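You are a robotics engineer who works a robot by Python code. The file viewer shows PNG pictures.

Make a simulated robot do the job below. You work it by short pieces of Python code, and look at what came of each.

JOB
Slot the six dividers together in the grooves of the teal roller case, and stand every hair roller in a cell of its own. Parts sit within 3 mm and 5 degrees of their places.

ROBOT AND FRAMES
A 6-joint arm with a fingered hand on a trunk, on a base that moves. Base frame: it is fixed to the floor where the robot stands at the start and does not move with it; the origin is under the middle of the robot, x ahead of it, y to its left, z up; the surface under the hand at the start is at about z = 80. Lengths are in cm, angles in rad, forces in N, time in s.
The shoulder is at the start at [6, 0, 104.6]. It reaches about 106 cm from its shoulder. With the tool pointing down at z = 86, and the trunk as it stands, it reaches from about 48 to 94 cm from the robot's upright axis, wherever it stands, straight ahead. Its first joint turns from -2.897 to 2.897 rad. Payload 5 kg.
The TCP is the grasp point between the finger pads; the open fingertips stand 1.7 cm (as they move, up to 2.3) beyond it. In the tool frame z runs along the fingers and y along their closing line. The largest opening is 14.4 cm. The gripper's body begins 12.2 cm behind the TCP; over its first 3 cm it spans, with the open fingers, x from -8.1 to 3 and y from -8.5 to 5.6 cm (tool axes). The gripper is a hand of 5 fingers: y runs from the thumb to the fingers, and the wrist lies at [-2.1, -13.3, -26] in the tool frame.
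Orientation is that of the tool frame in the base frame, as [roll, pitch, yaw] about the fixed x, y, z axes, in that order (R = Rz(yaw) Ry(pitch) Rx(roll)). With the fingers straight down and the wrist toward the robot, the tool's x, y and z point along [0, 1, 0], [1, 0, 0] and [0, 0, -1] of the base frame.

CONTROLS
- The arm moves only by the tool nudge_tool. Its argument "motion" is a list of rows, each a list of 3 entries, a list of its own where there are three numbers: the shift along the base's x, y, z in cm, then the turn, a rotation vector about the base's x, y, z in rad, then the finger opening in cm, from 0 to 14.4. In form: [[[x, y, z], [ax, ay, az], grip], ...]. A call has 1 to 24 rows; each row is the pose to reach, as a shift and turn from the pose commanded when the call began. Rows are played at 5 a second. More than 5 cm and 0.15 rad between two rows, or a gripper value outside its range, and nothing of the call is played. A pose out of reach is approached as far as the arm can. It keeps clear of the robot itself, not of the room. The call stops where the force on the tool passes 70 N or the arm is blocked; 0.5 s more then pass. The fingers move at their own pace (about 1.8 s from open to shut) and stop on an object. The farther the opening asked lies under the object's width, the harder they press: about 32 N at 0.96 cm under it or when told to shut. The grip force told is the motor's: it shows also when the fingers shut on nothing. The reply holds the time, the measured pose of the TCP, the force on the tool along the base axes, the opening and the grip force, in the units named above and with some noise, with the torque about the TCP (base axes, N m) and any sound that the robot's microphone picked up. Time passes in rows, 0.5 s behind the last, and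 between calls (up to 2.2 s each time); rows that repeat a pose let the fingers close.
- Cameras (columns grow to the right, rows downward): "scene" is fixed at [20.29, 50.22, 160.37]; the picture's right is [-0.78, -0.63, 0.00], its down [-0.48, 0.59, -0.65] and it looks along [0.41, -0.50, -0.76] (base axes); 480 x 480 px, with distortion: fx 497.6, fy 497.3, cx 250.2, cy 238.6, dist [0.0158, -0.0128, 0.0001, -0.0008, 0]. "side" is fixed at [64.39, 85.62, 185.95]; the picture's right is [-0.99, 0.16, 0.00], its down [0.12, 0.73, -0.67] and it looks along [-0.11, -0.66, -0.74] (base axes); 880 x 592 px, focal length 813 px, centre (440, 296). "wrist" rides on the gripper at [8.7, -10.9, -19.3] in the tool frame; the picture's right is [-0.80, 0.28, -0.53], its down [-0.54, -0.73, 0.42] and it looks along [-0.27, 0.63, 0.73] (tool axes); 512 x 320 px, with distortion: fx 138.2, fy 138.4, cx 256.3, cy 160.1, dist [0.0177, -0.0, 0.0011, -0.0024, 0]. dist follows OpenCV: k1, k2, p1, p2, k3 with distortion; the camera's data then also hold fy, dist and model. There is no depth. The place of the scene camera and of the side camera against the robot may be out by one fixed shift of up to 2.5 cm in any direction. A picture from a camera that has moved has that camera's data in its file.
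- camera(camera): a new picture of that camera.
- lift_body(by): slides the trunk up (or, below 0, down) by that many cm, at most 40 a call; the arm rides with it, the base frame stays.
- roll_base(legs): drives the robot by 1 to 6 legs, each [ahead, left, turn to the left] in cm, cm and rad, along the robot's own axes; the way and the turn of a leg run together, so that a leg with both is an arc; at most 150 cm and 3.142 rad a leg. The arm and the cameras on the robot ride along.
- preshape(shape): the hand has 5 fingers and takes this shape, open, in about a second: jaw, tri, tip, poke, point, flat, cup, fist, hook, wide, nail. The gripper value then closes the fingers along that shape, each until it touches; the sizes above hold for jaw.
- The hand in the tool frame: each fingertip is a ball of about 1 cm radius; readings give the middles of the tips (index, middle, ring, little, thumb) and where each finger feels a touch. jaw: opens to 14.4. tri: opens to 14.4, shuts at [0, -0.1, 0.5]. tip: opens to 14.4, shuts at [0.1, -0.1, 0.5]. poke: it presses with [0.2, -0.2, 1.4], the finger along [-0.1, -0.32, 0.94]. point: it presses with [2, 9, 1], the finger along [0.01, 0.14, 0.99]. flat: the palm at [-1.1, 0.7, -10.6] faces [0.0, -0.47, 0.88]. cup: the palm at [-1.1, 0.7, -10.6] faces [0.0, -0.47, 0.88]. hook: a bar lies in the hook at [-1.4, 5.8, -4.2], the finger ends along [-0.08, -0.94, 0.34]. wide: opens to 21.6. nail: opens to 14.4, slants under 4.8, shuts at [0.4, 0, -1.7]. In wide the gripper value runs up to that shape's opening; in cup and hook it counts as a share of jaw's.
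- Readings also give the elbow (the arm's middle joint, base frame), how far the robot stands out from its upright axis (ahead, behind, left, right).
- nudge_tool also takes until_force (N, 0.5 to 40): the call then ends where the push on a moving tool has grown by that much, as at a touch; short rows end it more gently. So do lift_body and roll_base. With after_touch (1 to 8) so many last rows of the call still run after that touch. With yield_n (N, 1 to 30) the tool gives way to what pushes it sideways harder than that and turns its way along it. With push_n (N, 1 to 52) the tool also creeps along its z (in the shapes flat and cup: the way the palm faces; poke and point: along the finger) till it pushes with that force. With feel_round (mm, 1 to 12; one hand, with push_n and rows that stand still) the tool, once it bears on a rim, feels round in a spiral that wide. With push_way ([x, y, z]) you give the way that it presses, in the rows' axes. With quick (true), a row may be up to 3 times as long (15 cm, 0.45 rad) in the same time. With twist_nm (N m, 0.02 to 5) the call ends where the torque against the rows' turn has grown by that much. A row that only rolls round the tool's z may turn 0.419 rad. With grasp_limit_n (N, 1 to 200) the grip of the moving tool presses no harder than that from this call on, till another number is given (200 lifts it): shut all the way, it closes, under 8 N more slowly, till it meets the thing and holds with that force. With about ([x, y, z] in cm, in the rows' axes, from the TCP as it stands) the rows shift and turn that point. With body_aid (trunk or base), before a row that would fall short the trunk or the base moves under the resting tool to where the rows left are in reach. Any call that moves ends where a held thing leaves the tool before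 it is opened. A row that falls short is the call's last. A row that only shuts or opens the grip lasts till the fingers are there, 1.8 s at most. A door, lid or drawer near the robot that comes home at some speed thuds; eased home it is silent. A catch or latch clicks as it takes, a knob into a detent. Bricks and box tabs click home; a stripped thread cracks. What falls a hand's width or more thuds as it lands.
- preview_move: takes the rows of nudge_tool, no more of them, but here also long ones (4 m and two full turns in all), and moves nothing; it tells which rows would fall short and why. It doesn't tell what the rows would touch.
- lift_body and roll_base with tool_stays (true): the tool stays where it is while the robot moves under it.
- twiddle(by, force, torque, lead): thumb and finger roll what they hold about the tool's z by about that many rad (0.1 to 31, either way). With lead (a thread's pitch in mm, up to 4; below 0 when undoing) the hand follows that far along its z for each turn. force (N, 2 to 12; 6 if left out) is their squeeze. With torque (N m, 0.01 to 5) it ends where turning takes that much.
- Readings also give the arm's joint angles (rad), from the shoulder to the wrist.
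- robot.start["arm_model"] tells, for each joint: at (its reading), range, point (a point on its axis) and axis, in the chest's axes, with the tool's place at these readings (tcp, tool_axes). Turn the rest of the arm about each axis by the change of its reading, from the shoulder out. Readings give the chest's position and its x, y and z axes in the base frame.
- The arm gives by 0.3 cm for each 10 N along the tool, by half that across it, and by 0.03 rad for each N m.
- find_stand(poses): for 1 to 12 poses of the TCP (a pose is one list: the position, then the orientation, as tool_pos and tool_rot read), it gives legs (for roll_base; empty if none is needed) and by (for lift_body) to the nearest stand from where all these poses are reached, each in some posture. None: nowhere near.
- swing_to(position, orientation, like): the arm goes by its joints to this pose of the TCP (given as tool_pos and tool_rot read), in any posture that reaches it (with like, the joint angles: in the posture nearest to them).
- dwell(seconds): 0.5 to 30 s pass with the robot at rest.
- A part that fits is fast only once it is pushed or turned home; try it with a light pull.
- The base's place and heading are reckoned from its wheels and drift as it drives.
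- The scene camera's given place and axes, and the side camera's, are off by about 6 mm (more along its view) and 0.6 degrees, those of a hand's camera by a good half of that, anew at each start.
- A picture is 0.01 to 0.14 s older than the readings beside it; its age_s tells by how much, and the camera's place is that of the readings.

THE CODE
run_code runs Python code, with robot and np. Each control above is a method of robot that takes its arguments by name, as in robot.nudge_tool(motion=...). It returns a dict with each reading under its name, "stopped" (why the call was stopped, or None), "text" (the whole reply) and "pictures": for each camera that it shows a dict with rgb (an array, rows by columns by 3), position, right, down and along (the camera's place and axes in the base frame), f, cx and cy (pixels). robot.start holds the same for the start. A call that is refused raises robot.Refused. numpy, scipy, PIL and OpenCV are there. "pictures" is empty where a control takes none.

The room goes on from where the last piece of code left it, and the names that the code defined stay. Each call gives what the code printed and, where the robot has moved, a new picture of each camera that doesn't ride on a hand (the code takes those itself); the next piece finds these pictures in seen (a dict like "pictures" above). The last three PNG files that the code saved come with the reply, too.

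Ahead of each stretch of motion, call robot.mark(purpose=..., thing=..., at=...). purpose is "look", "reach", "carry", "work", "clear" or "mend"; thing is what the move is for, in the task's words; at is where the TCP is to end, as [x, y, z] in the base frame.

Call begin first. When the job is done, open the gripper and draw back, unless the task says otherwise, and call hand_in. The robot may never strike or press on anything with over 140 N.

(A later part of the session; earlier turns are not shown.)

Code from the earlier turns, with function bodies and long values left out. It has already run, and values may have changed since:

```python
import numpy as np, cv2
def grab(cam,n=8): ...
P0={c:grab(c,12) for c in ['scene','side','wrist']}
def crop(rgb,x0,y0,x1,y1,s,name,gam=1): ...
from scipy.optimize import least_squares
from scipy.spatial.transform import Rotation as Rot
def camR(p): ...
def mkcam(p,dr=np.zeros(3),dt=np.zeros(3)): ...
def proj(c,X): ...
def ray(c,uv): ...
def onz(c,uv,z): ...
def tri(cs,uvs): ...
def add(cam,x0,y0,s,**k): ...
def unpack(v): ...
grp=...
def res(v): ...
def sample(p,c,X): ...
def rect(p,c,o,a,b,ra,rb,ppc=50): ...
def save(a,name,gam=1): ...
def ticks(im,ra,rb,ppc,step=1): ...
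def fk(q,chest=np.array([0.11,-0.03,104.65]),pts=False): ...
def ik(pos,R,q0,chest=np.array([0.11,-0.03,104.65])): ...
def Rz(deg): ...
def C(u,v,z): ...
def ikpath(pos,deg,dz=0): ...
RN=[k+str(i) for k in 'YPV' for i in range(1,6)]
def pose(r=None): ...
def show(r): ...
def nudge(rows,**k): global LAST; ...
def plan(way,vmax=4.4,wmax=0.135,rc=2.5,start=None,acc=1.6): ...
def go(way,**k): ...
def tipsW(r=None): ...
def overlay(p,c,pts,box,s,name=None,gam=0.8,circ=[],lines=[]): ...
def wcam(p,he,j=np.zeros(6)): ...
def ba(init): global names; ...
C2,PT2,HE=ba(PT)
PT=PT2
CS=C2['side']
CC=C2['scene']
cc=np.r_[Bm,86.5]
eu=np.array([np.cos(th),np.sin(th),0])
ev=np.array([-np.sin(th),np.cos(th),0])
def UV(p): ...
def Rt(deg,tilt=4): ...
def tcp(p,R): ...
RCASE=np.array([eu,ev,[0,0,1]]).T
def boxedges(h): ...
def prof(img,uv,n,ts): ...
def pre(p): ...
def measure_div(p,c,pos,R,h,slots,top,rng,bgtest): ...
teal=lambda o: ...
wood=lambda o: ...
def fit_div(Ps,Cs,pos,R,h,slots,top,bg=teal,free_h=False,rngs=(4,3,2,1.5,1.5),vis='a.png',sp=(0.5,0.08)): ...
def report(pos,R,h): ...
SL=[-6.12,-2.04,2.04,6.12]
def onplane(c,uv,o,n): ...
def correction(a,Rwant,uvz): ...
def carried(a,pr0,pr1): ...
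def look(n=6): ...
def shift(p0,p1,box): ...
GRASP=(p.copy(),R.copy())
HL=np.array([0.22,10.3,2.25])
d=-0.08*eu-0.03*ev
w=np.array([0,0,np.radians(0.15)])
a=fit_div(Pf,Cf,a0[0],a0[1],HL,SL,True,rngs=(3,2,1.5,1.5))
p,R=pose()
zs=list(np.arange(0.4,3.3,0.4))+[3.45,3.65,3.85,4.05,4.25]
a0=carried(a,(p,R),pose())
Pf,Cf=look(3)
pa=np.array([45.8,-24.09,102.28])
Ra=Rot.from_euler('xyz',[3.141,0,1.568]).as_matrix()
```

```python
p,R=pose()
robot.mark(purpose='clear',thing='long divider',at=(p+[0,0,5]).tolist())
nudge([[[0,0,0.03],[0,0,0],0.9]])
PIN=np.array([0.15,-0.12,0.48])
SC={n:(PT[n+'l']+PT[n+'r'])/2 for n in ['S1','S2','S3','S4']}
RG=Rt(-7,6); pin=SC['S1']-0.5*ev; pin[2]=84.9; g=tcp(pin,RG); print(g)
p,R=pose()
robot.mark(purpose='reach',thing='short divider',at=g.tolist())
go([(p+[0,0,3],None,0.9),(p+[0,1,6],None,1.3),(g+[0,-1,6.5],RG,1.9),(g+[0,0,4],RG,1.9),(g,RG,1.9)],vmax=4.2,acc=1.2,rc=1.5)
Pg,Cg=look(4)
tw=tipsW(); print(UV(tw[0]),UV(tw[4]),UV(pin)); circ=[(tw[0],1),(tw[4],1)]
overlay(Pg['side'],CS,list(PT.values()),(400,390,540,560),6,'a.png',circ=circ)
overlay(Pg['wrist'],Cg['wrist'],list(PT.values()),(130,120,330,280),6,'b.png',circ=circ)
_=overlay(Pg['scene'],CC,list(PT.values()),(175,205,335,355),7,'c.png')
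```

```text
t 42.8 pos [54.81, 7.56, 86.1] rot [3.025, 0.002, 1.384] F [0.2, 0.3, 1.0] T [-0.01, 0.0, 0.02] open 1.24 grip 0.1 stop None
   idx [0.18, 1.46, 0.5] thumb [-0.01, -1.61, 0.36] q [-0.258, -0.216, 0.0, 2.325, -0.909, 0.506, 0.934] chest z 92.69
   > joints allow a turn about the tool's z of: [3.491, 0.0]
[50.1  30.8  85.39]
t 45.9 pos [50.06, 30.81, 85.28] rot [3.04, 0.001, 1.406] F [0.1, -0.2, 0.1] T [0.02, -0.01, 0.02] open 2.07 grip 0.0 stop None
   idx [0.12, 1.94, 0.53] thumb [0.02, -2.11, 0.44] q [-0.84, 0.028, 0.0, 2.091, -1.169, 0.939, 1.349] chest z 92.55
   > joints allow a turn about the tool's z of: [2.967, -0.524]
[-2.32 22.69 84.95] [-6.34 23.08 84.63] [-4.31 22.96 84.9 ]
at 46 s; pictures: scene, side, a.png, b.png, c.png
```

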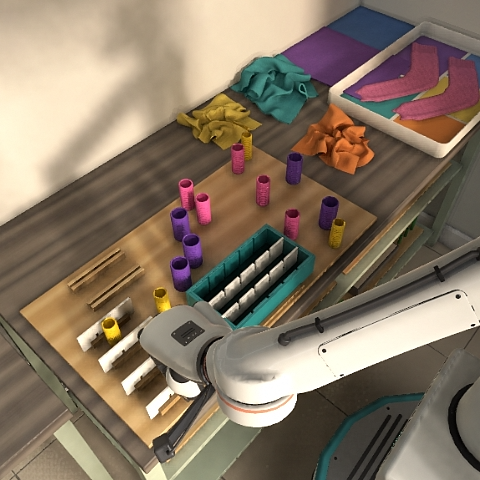

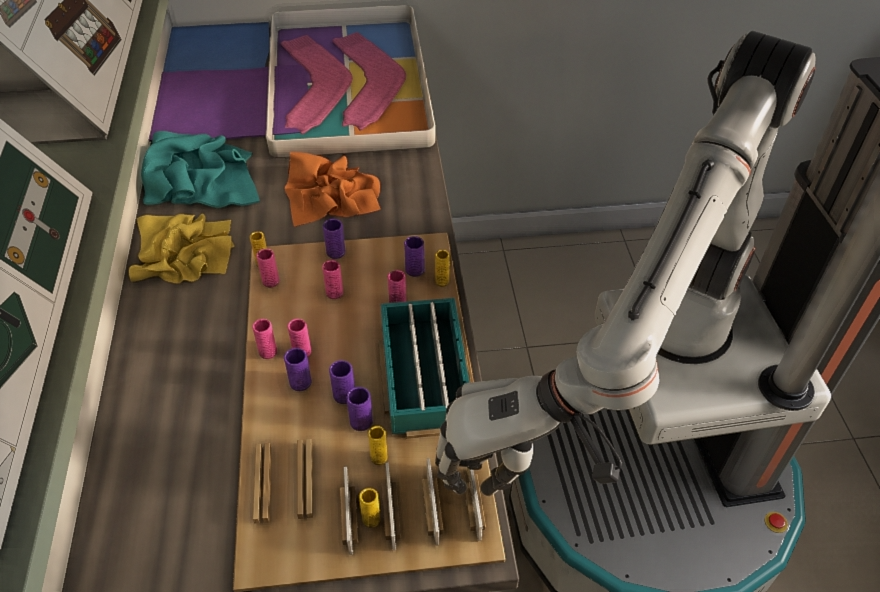

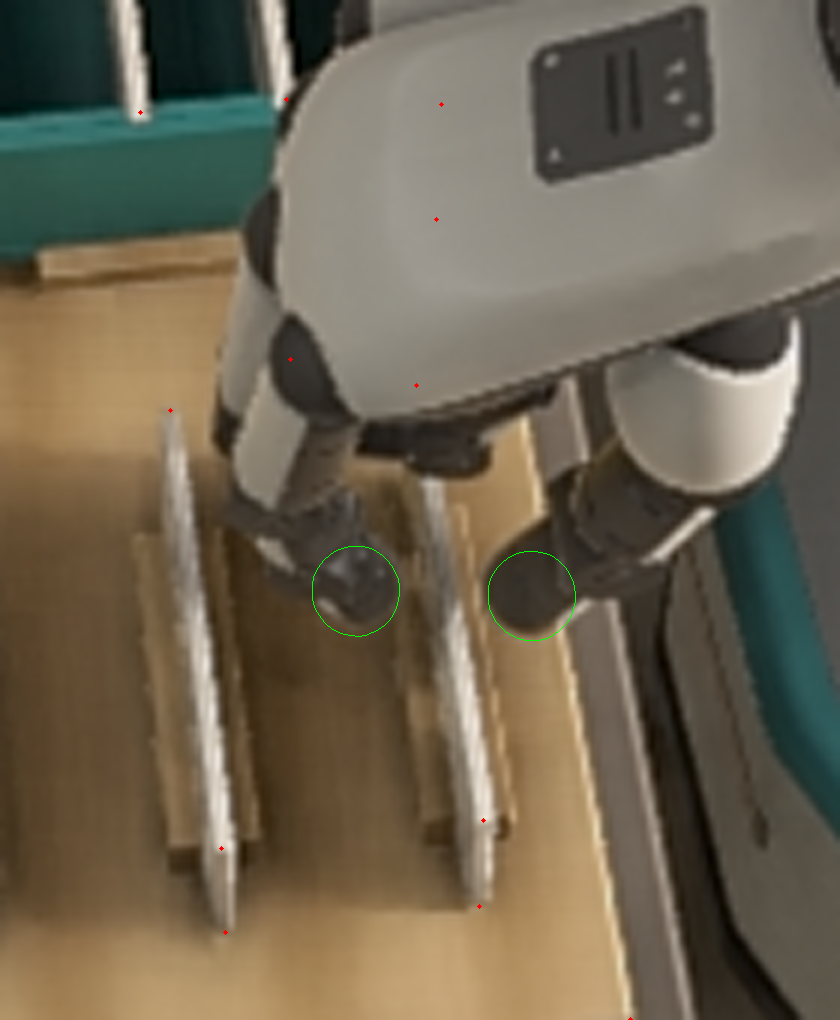

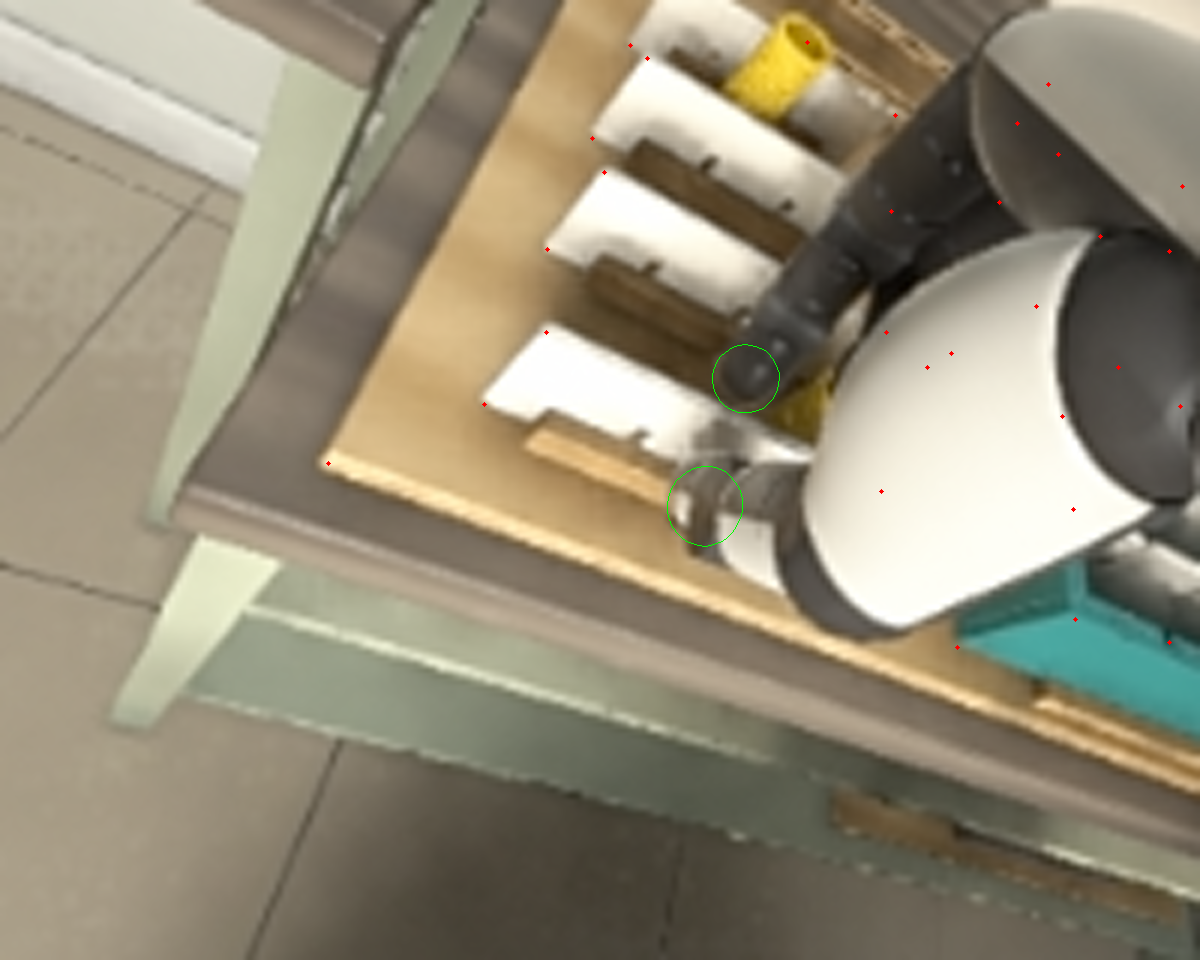

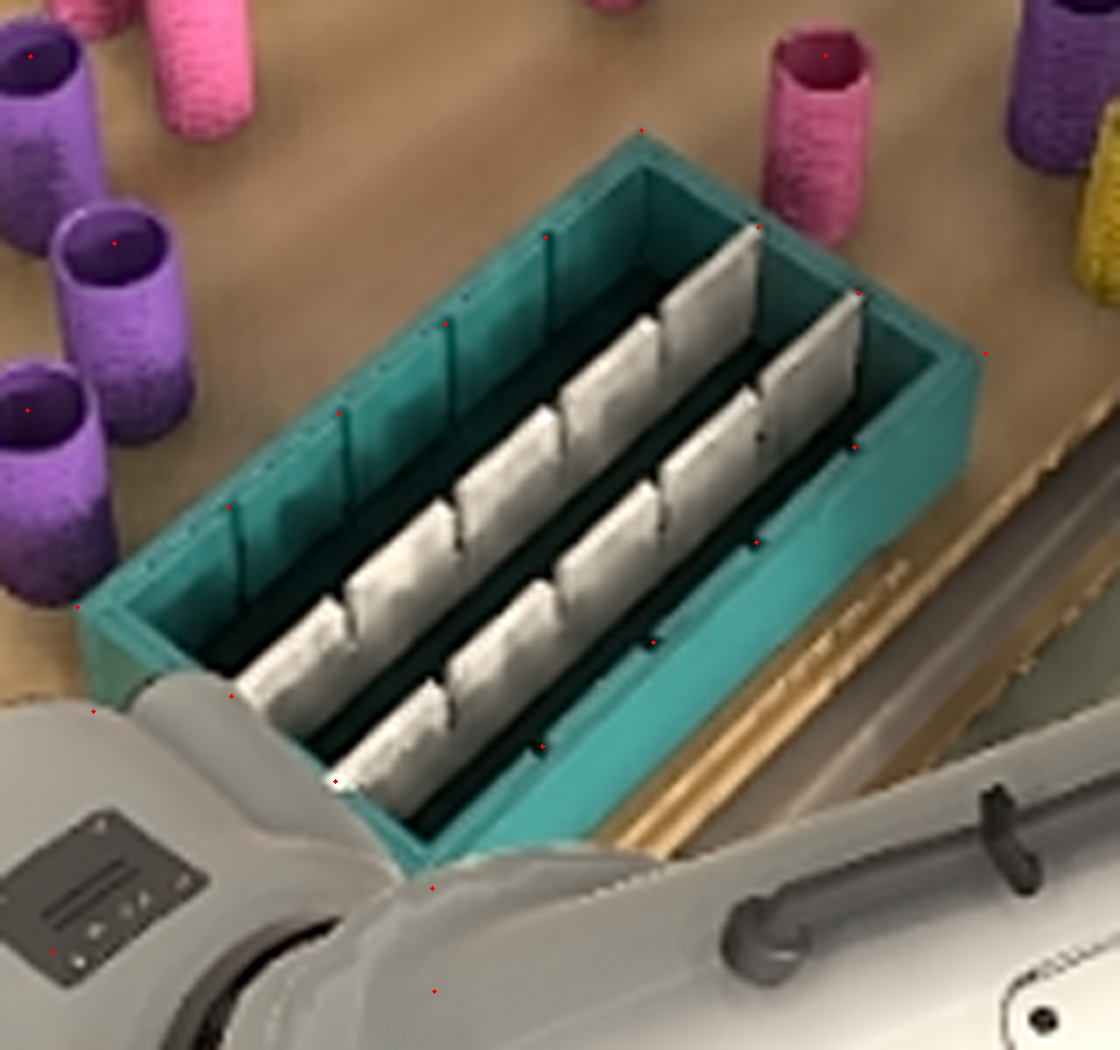

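```python
def prev(rows):
    t=robot.preview_move(motion=[[list(map(float,a)),list(map(float,b)),float(g)] for a,b,g in rows])['text']; print(t.split('\nfingertips')[0]); return t.startswith('every row')
nudge([[[0,0,0],[0,0,0],0]],grasp_limit_n=30)
HS=np.array([0.22,5.45,2.25])
def carry_short(n,deg,v,slots):
    global GRASP,a
    p,R=pose(); GRASP=(p.copy(),R.copy())
    b=np.r_[SC[n][:2],81.15]; a=(b+[0,0,HS[2]],RCASE,HS)
    t=C(0,v,87.5)+Rz(deg)@(p-b); Rn=Rz(deg)@R
    rows=plan([(p+[0,0,6],None,0),(p+[0,0,9.5],None,0),(np.r_[t[:2],94.6],Rn,0),(t,None,0)],vmax=4,acc=1.0,rc=1.2)
    print(len(rows))
    if not prev(rows): return
    robot.mark(purpose='carry',thing='short divider',at=t.tolist())
    nudge(rows)
    a=carried(a,GRASP,pose()); report(*a)
carry_short('S1',-90,-6.1,None)
Pf,Cf=look()
def wire(a): return [np.array([a[0]+a[1]@(e[0]+(e[1]-e[0])*t) for t in np.linspace(0,1,8)]) for e in boxedges(a[2])]
CP=[PT[k] for k in grp[0]]
overlay(Pf['side'],CS,CP,(370,250,490,390),7,'a.png',lines=wire(a))
overlay(Pf['scene'],CC,CP,(215,195,335,315),8,'b.png',lines=wire(a))
_=overlay(Pf['wrist'],Cf['wrist'],CP,(130,130,330,320),6,'c.png',lines=wire(a))
```

```text
t 47.8 pos [50.04, 30.82, 85.28] rot [3.04, 0.001, 1.403] F [-1.3, -0.4, -1.0] T [0.03, 0.04, -0.03] open 0.39 grip 30.0 stop None
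   idx [0.26, 1.06, 0.54] thumb [0.0, -0.9, 0.3] q [-0.84, 0.028, 0.0, 2.089, -1.169, 0.941, 1.347] chest z 92.55
   > mean force: [-0.26, 0.02, -0.01]
   > touch: [[0.17, 0.34, 0.41], -, -, -, [0.05, -0.14, 0.5]]
   > joints allow a turn about the tool's z of: [2.967, -0.524]
19
every row is in reach
t 52.1 pos [52.45, 1.72, 91.75] rot [3.034, 0.0, -0.161] F [-0.5, -0.3, -0.2] T [0.0, -0.01, 0.01] open 0.38 grip 30.1 stop None
   idx [0.26, 1.06, 0.54] thumb [-0.04, -0.85, 0.31] q [-0.363, 0.183, 0.0, 1.738, -1.304, 2.014, 1.522] chest z 92.55
   > touch: [[0.21, 0.35, 0.48], -, -, -, [0.12, -0.04, 0.42]]
   > joints allow a turn about the tool's z of: [2.094, -3.84]
+ bottom [ 5.39 -6.15 87.62] top [ 5.39 -6.12 92.12]
- bottom [-5.51 -6.22 87.62] top [-5.51 -6.19 92.12]
at 52 s; pictures: scene, side, a.png, b.png, c.png
```

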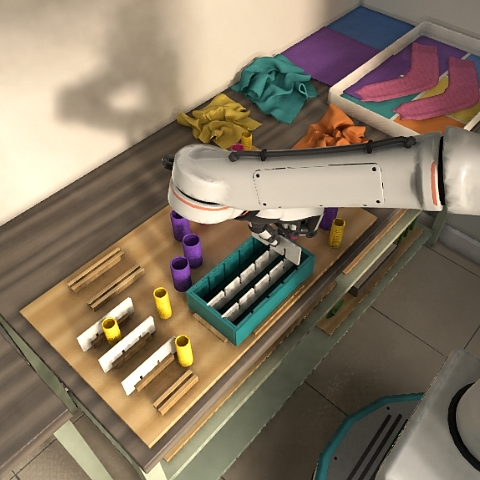

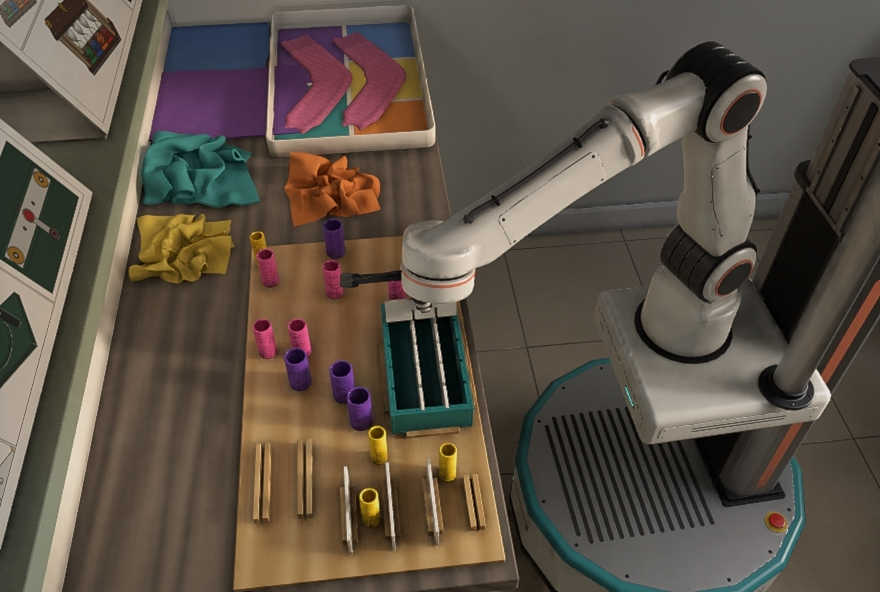

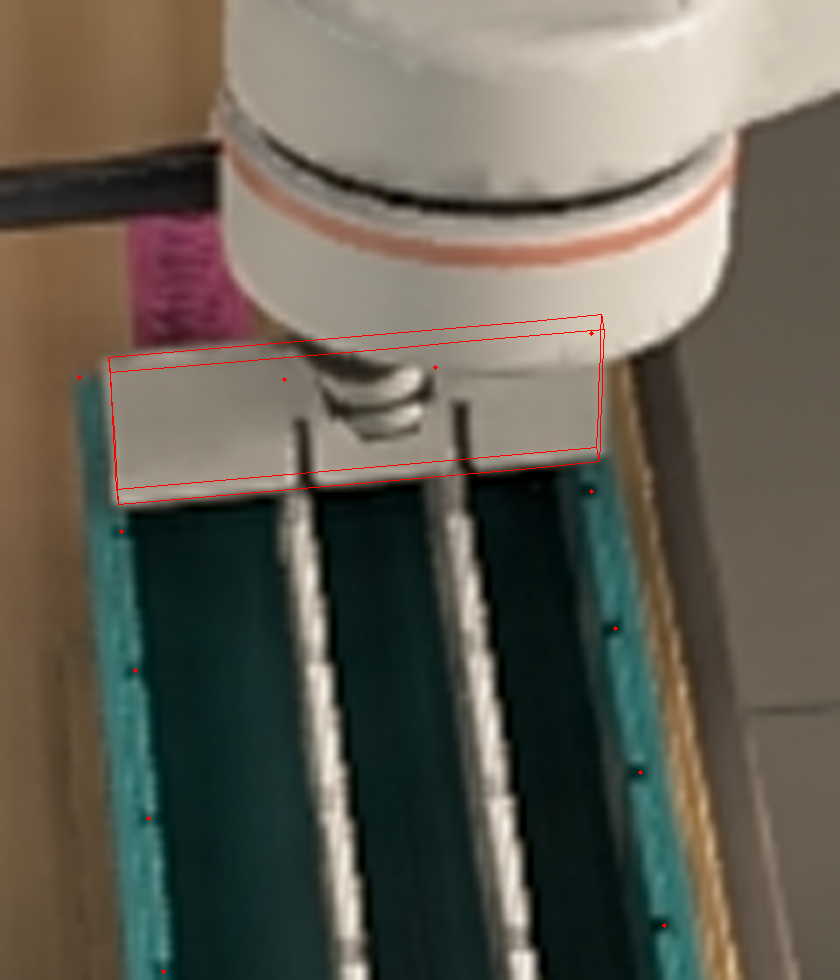

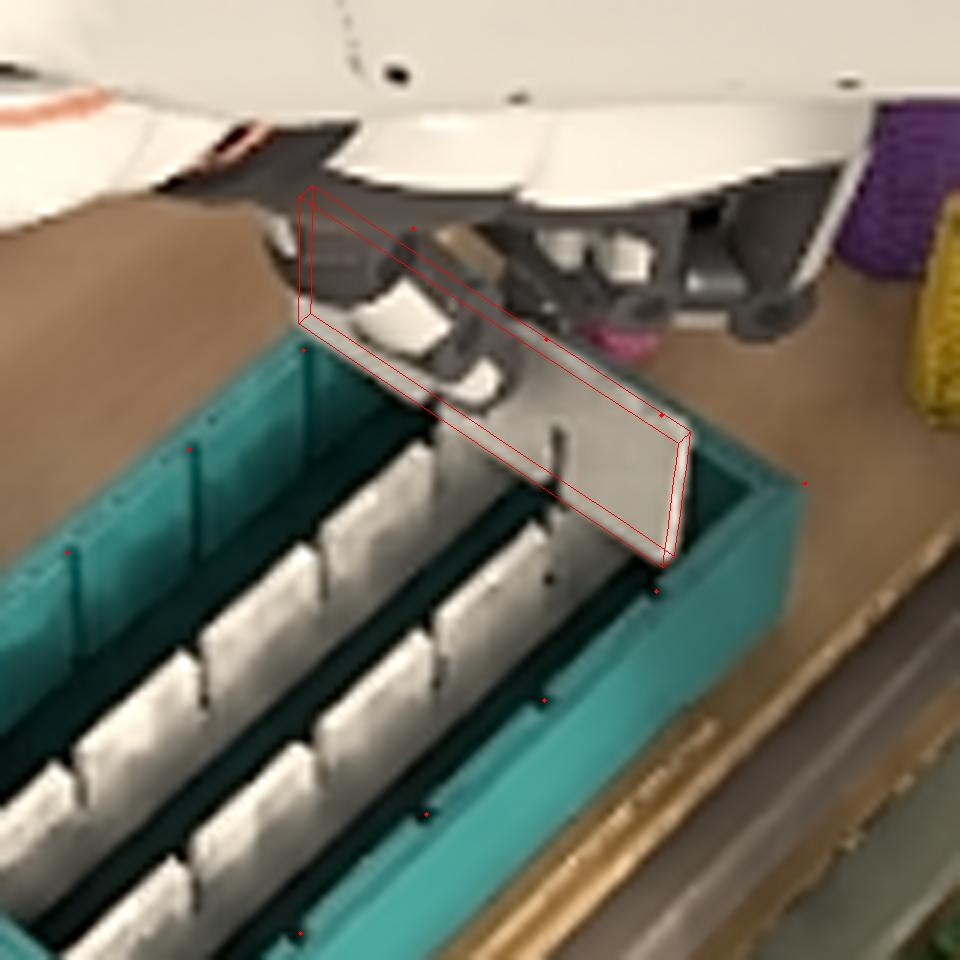

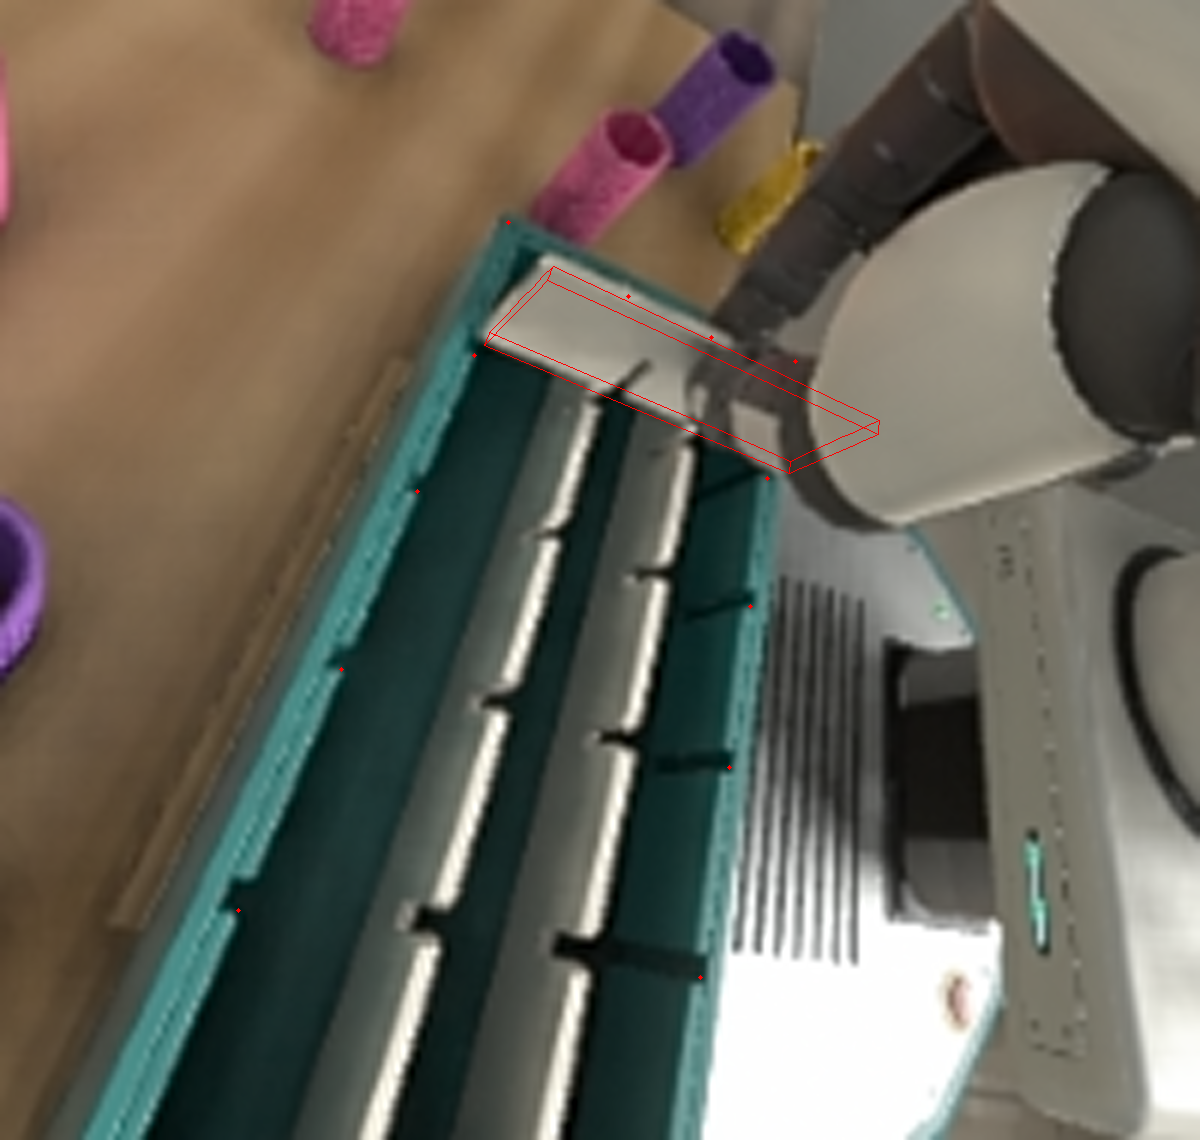

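```python
ZT=86.5; GV=[-6.12,-2.04,2.04,6.12]; GU=[-2.26,1.28]; UI=5.2; VI=10.03; GW=0.27
def topedges(shorts=()):
    """edges in the rim plane: (a,b,outward normal,kind)"""
    E=[]
    def box(u0,u1,v0,v1,kind,sides='uUvV',m=0.12):
        if 'u' in sides: E.append(((u0,v0+m),(u0,v1-m),(-1,0),kind))
        if 'U' in sides: E.append(((u1,v0+m),(u1,v1-m),(1,0),kind))
        if 'v' in sides: E.append(((u0+m,v0),(u1-m,v0),(0,-1),kind))
        if 'V' in sides: E.append(((u0+m,v1),(u1-m,v1),(0,1),kind))
    box(-6.01,6.01,-10.84,10.84,'out',m=.4)
    vs=[-VI]+[g+s*GW for g in GV for s in (-1,1)]+[VI]
    for i in range(5):
        box(-5.6,-UI,vs[2*i],vs[2*i+1],'in','U',m=.4); box(UI,5.6,vs[2*i],vs[2*i+1],'in','u',m=.4)
    us=[-UI]+[g+s*GW for g in GU for s in (-1,1)]+[UI]
    for i in range(3):
        box(us[2*i],us[2*i+1],-10.4,-VI,'in','V',m=.4); box(us[2*i],us[2*i+1],VI,10.4,'in','v',m=.4)
    return E
def measure_case(p,c,rng,off=np.zeros(3)):
    img=pre(p); out=[]; cu=UV(c['t']); H_,W_=img.shape[:2]
    for a_,b_,n_,kind in topedges():
        a_=np.array(a_);b_=np.array(b_);n_=np.array(n_)
        facing=(cu[:2]-a_)@n_>0
        if facing: continue
        for t in np.linspace(0,1,max(3,int(np.linalg.norm(b_-a_)/0.35))):
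            x=a_+(b_-a_)*t; X=C(x[0],x[1],ZT)+off; uv=proj(c,X)
            if not(8<uv[0]<W_-8 and 8<uv[1]<H_-8): continue
            e=(b_-a_)*1e-3; d=proj(c,X+e[0]*eu+e[1]*ev)-uv; d/=np.linalg.norm(d); n=np.array([-d[1],d[0]])
            if n@(proj(c,X+0.01*(n_[0]*eu+n_[1]*ev))-uv)<0: n=-n
            ts=np.arange(-rng-2,rng+2.01,0.1); pr=prof(img,uv,n,ts)
            sig=np.gradient(pr[:,0]-pr[:,1],0.1) if kind=='out' else -np.gradient(pr[:,1],0.1)
            sig[:20]=0; sig[-20:]=0; i=int(np.argmax(sig))
            if sig[i]<10 or i<=20 or i>=len(ts)-21: continue
            ins=pr[i-12]; ou=pr[i+19]
            if not teal(ins): continue
            if kind=='out' and not wood(ou): continue
            if kind=='in' and ou[1]>ins[1]-15: continue
            w=sig[i-9:i+10].clip(0)**2; o=(ts[i-9:i+10]*w).sum()/w.sum()
            out.append((C(x[0],x[1],ZT),uv+o*n,n,kind,tuple(n_)))
    return out
def edge_stats(p,c,rng=1.5):
    M=measure_case(p,c,rng); D={}
    for X,uv,n,kind,n_ in M:
        Y=UV(onz(c,uv,ZT)); D.setdefault((kind,n_),[]).append(Y[0] if n_[0] else Y[1])
    print({(k[0],'u' if k[1][0] else 'v'):(len(v),round(float(np.median(v)),3)) for k,v in D.items()})
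for nm,P_ in (('start',P0),('now',Pf)):
    for k,c in (('side',CS),('scene',CC)): print(nm,k); edge_stats(P_[k],c)
edge_stats(Pf['wrist'],Cf['wrist'],3)
crop(Pf['wrist']['rgbf'],185,155,285,255,12,'a.png',0.7)
crop(Pf['wrist']['rgbf'],155,220,265,305,12,'b.png',0.7)
crop(Pf['side']['rgbf'],378,290,468,350,14,'c.png',0.7)
```

```text
start side
{('out', 'u'): (59, -6.053), ('out', 'v'): (32, -10.829), ('in', 'u'): (37, 5.156), ('in', 'v'): (19, 10.013)}
start scene
{('out', 'u'): (59, 6.012), ('out', 'v'): (32, -10.818), ('in', 'u'): (37, -5.245), ('in', 'v'): (18, 10.079)}
now side
{('out', 'u'): (49, -6.027), ('out', 'v'): (1, -10.799), ('in', 'u'): (29, 5.165), ('in', 'v'): (19, 9.986)}
now scene
{('out', 'u'): (43, 6.034), ('out', 'v'): (7, -10.818), ('in', 'u'): (34, -5.188), ('in', 'v'): (17, 10.059)}
{('out', 'v'): (14, -11.211), ('in', 'u'): (28, 5.316)}
at 52 s; pictures: a.png, b.png, c.png
```

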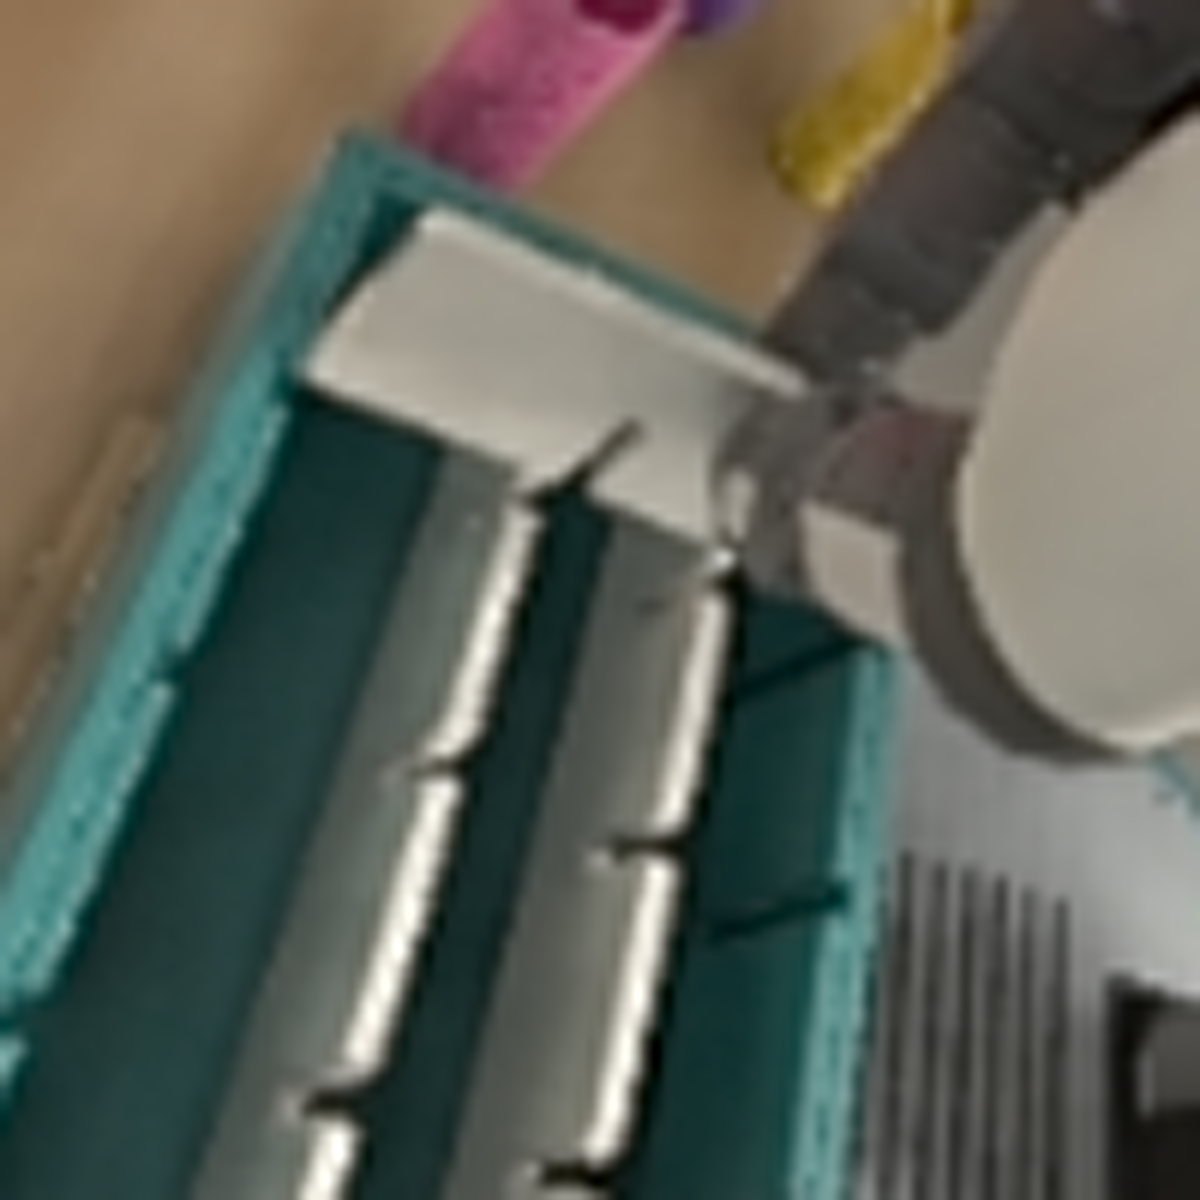

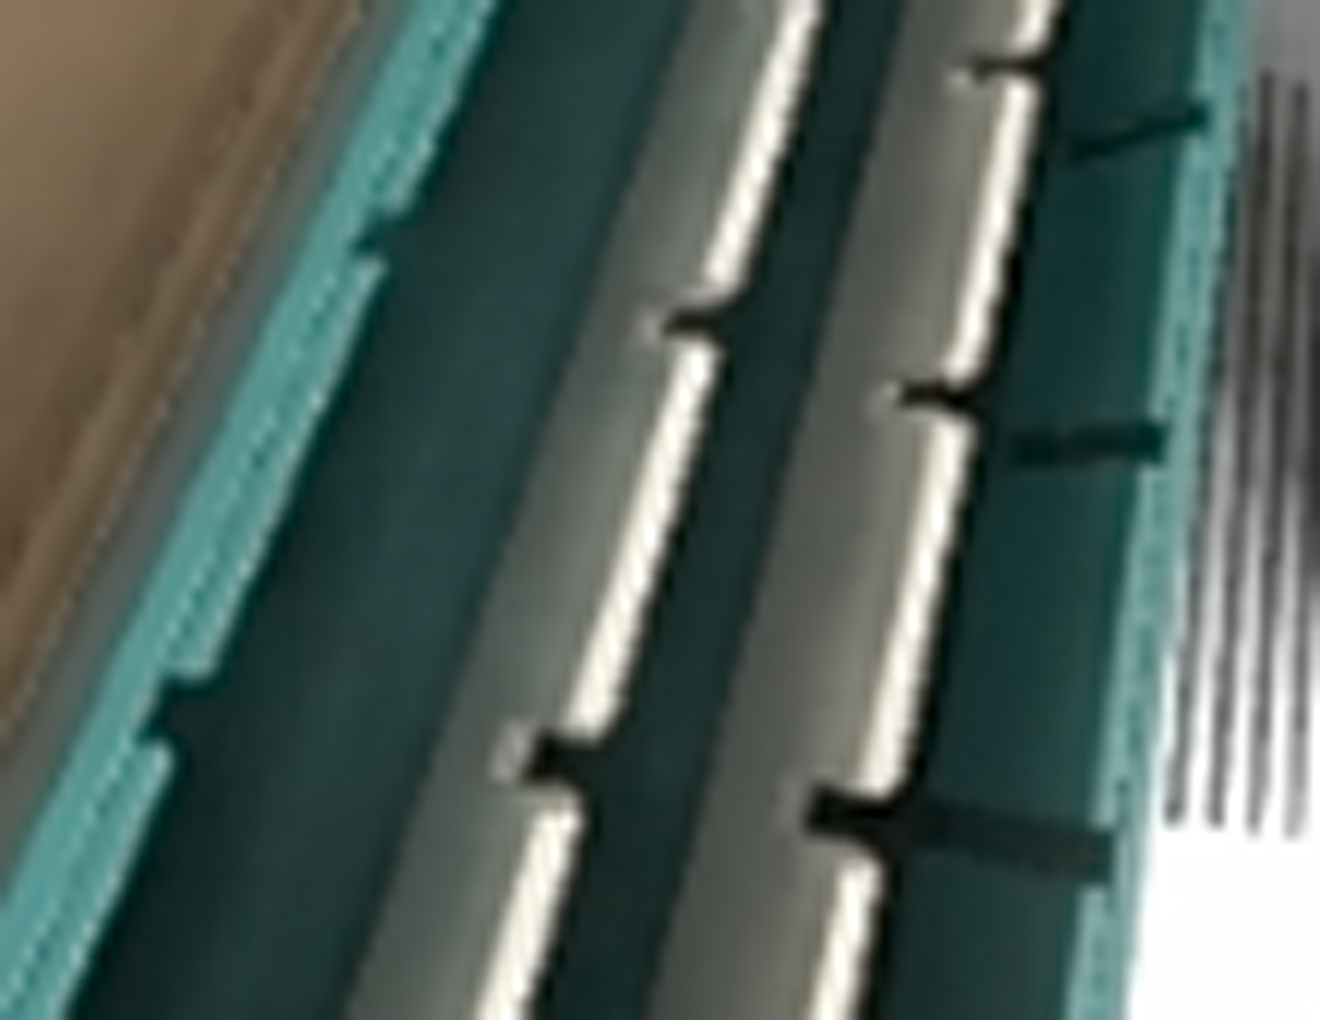

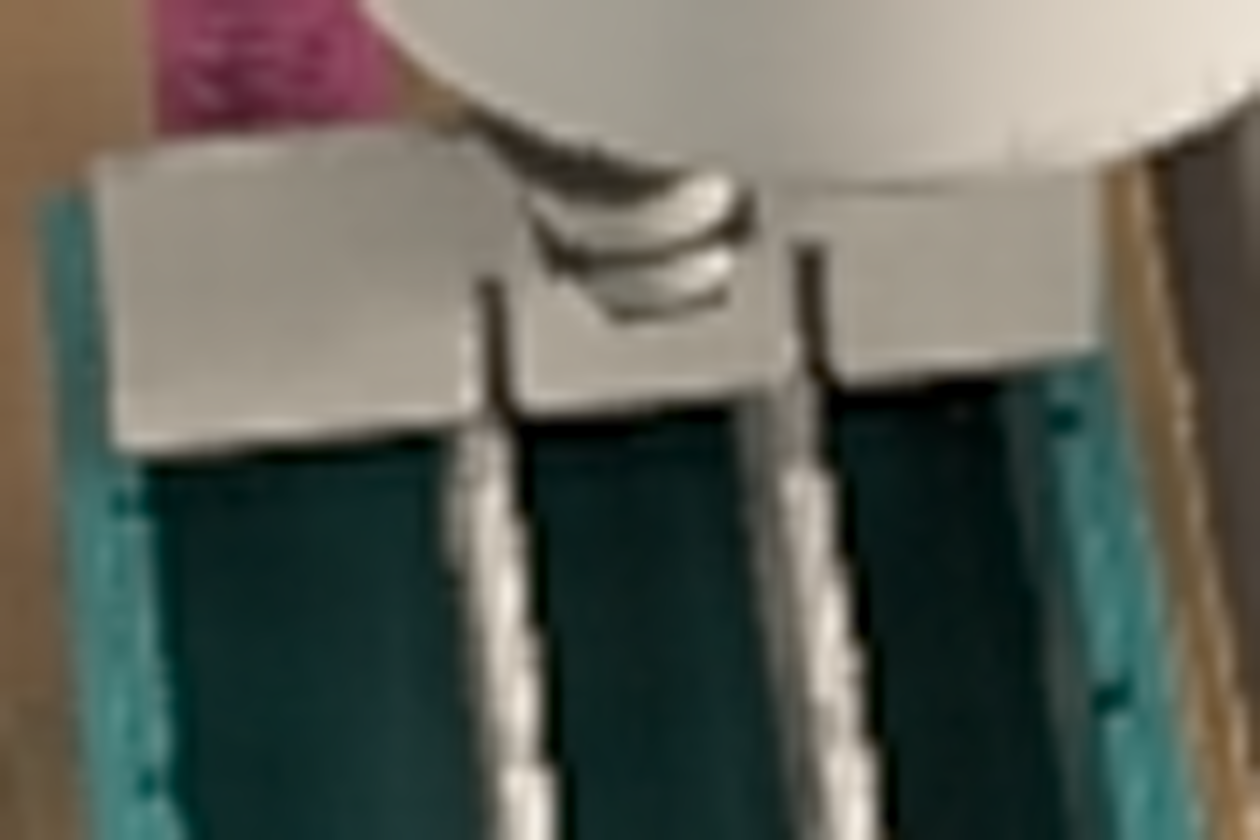

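```python
OFF=0.02*eu-0.025*ev
cc=cc+OFF
for k in grp[0]: PT[k]=PT[k]+OFF
LM={'FR':C(6.01,-10.84,ZT),'FL':C(6.01,10.84,ZT),'NR':C(-6.01,-10.84,ZT),'NL':C(-6.01,10.84,ZT)}
for i,g in enumerate(GV):
    LM[f'f{i+1}']=C(5.38,g,ZT);LM[f'n{i+1}']=C(-5.38,g,ZT);LM[f'F{i+1}']=C(GU[1],g,ZT);LM[f'N{i+1}']=C(GU[0],g,ZT)
def picks(x0,y0,s,**k): return {n:np.array([x0+U/s,y0+V/s]) for n,(U,V) in k.items()}
def register(p,pk):
    X=np.array([LM[n] for n in pk]); uv=np.array(list(pk.values()))
    s=least_squares(lambda j:np.r_[((proj(wcam(p,HE,j),X)-uv)/0.3).ravel(),j[:3]/0.005,j[3:]/0.25],np.zeros(6),loss='soft_l1')
    c=wcam(p,HE,s.x); print('reg',np.degrees(s.x[:3]),s.x[3:],'rms',np.sqrt(((proj(c,X)-uv)**2).mean()).round(2)); return c,s.x
pk={**picks(185,155,12,FR=(345,122),f1=(280,388),f2=(162,668),F1=(530,495),N1=(718,580),F2=(445,765),N2=(665,843),n1=(853,640),n2=(838,897)),**picks(155,220,12,f3=(380,240),f4=(172,712),F3=(710,317),F4=(572,762),N3=(960,395),N4=(873,830),n3=(1155,443),n4=(1098,855))}
Cf['wrist'],JM90=register(Pf['wrist'],pk)
DIL={'side':0.0,'scene':0.05,'wrist':0.0}
anybg=lambda o:teal(o) or (o[0]-o[2]>25 and o[0]<170)
SS=[-2.26,1.28]; akin=a
for cs in (Cf,{k:Cf[k] for k in ('side','scene')}):
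    a=fit_div(Pf,cs,akin[0],akin[1],HS,SS,False,bg=anybg,rngs=(2.5,1.5,1.5),free_h=True,vis='a.png' if len(cs)==3 else None); report(*a)
a=fit_div(Pf,Cf,akin[0],akin[1],HS,SS,False,bg=anybg,rngs=(2.5,1.5,1.5),free_h=True,vis=None)
```

```text
reg [ 0.07  0.02 -0.17] [-0.1   0.05 -0.11] rms 0.43
{'side': (37, 0.23), 'scene': (25, 0.26), 'wrist': (26, 0.41)} h [0.26, 5.546, 2.208] dil [-0.03  0.1  -0.01]
+ bottom [ 5.43 -6.1  87.67] top [ 5.52 -6.2  92.09]
- bottom [-5.66 -6.   87.91] top [-5.56 -6.09 92.32]
{'side': (38, 0.13), 'scene': (23, 0.24)} h [0.223, 5.547, 2.295] dil [0. 0. 0.]
+ bottom [ 5.44 -6.   87.69] top [ 5.51 -6.   92.28]
- bottom [-5.65 -6.12 87.87] top [-5.58 -6.13 92.46]
{'side': (37, 0.23), 'scene': (25, 0.26), 'wrist': (26, 0.41)} h [0.26, 5.546, 2.208] dil [-0.03  0.1  -0.01]
at 52 s; pictures: a.png
```

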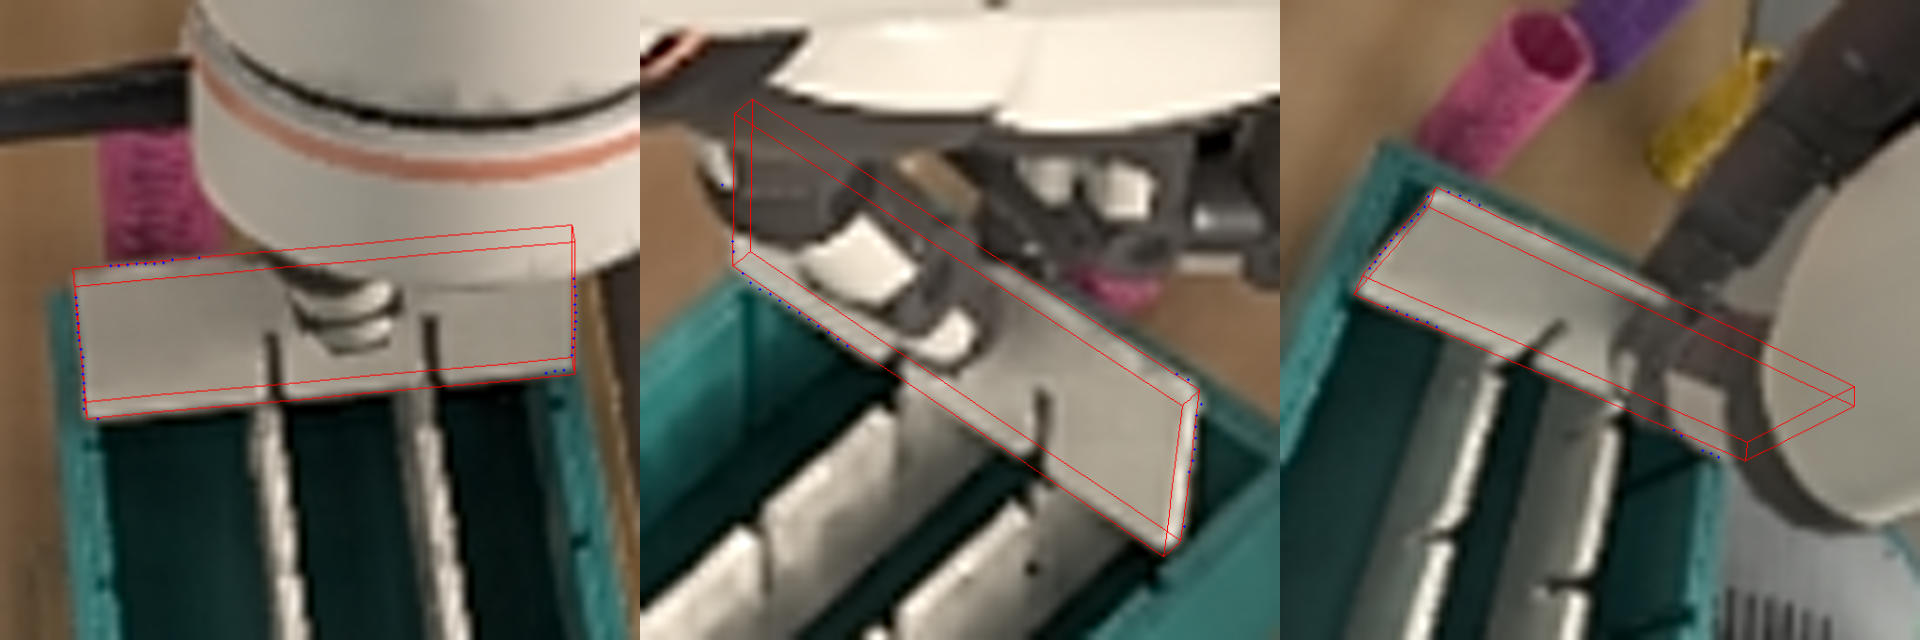

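```python
anybg=lambda o:teal(o) or o.max()<42 or (o[0]-o[2]>25 and o[0]<170)
HS=np.array([0.22,5.52,2.26])
for cs in ({k:Cf[k] for k in ('side','scene')},Cf):
  for fh in (True,False):
    a=fit_div(Pf,cs,akin[0],akin[1],HS,SS,False,bg=anybg,rngs=(2.5,1.5,1.5),free_h=fh,sp=(0.2,0.03)); report(*a)
```

```text
{'side': (72, 0.12), 'scene': (34, 0.22)} h [0.215, 5.549, 2.31] dil [0. 0. 0.]
+ bottom [ 5.44 -6.   87.66] top [ 5.51 -6.01 92.28]
- bottom [-5.65 -6.11 87.84] top [-5.58 -6.12 92.46]
{'side': (70, 0.13), 'scene': (37, 0.21)} h [0.22, 5.52, 2.26] dil [0.12 0.04 0.  ]
+ bottom [ 5.41 -5.99 87.7 ] top [ 5.48 -6.02 92.22]
- bottom [-5.62 -6.11 87.86] top [-5.56 -6.14 92.38]
{'side': (73, 0.17), 'scene': (37, 0.23), 'wrist': (36, 0.5)} h [0.227, 5.55, 2.269] dil [-0.01  0.01  0.01]
+ bottom [ 5.43 -6.09 87.6 ] top [ 5.54 -6.16 92.13]
- bottom [-5.67 -6.06 87.86] top [-5.56 -6.14 92.4 ]
{'side': (74, 0.18), 'scene': (35, 0.18), 'wrist': (33, 0.36)} h [0.22, 5.52, 2.26] dil [0.07 0.06 0.02]
+ bottom [ 5.4  -6.12 87.56] top [ 5.51 -6.2  92.08]
- bottom [-5.63 -6.11 87.83] top [-5.52 -6.2  92.35]
at 52 s; pictures: a.png
```

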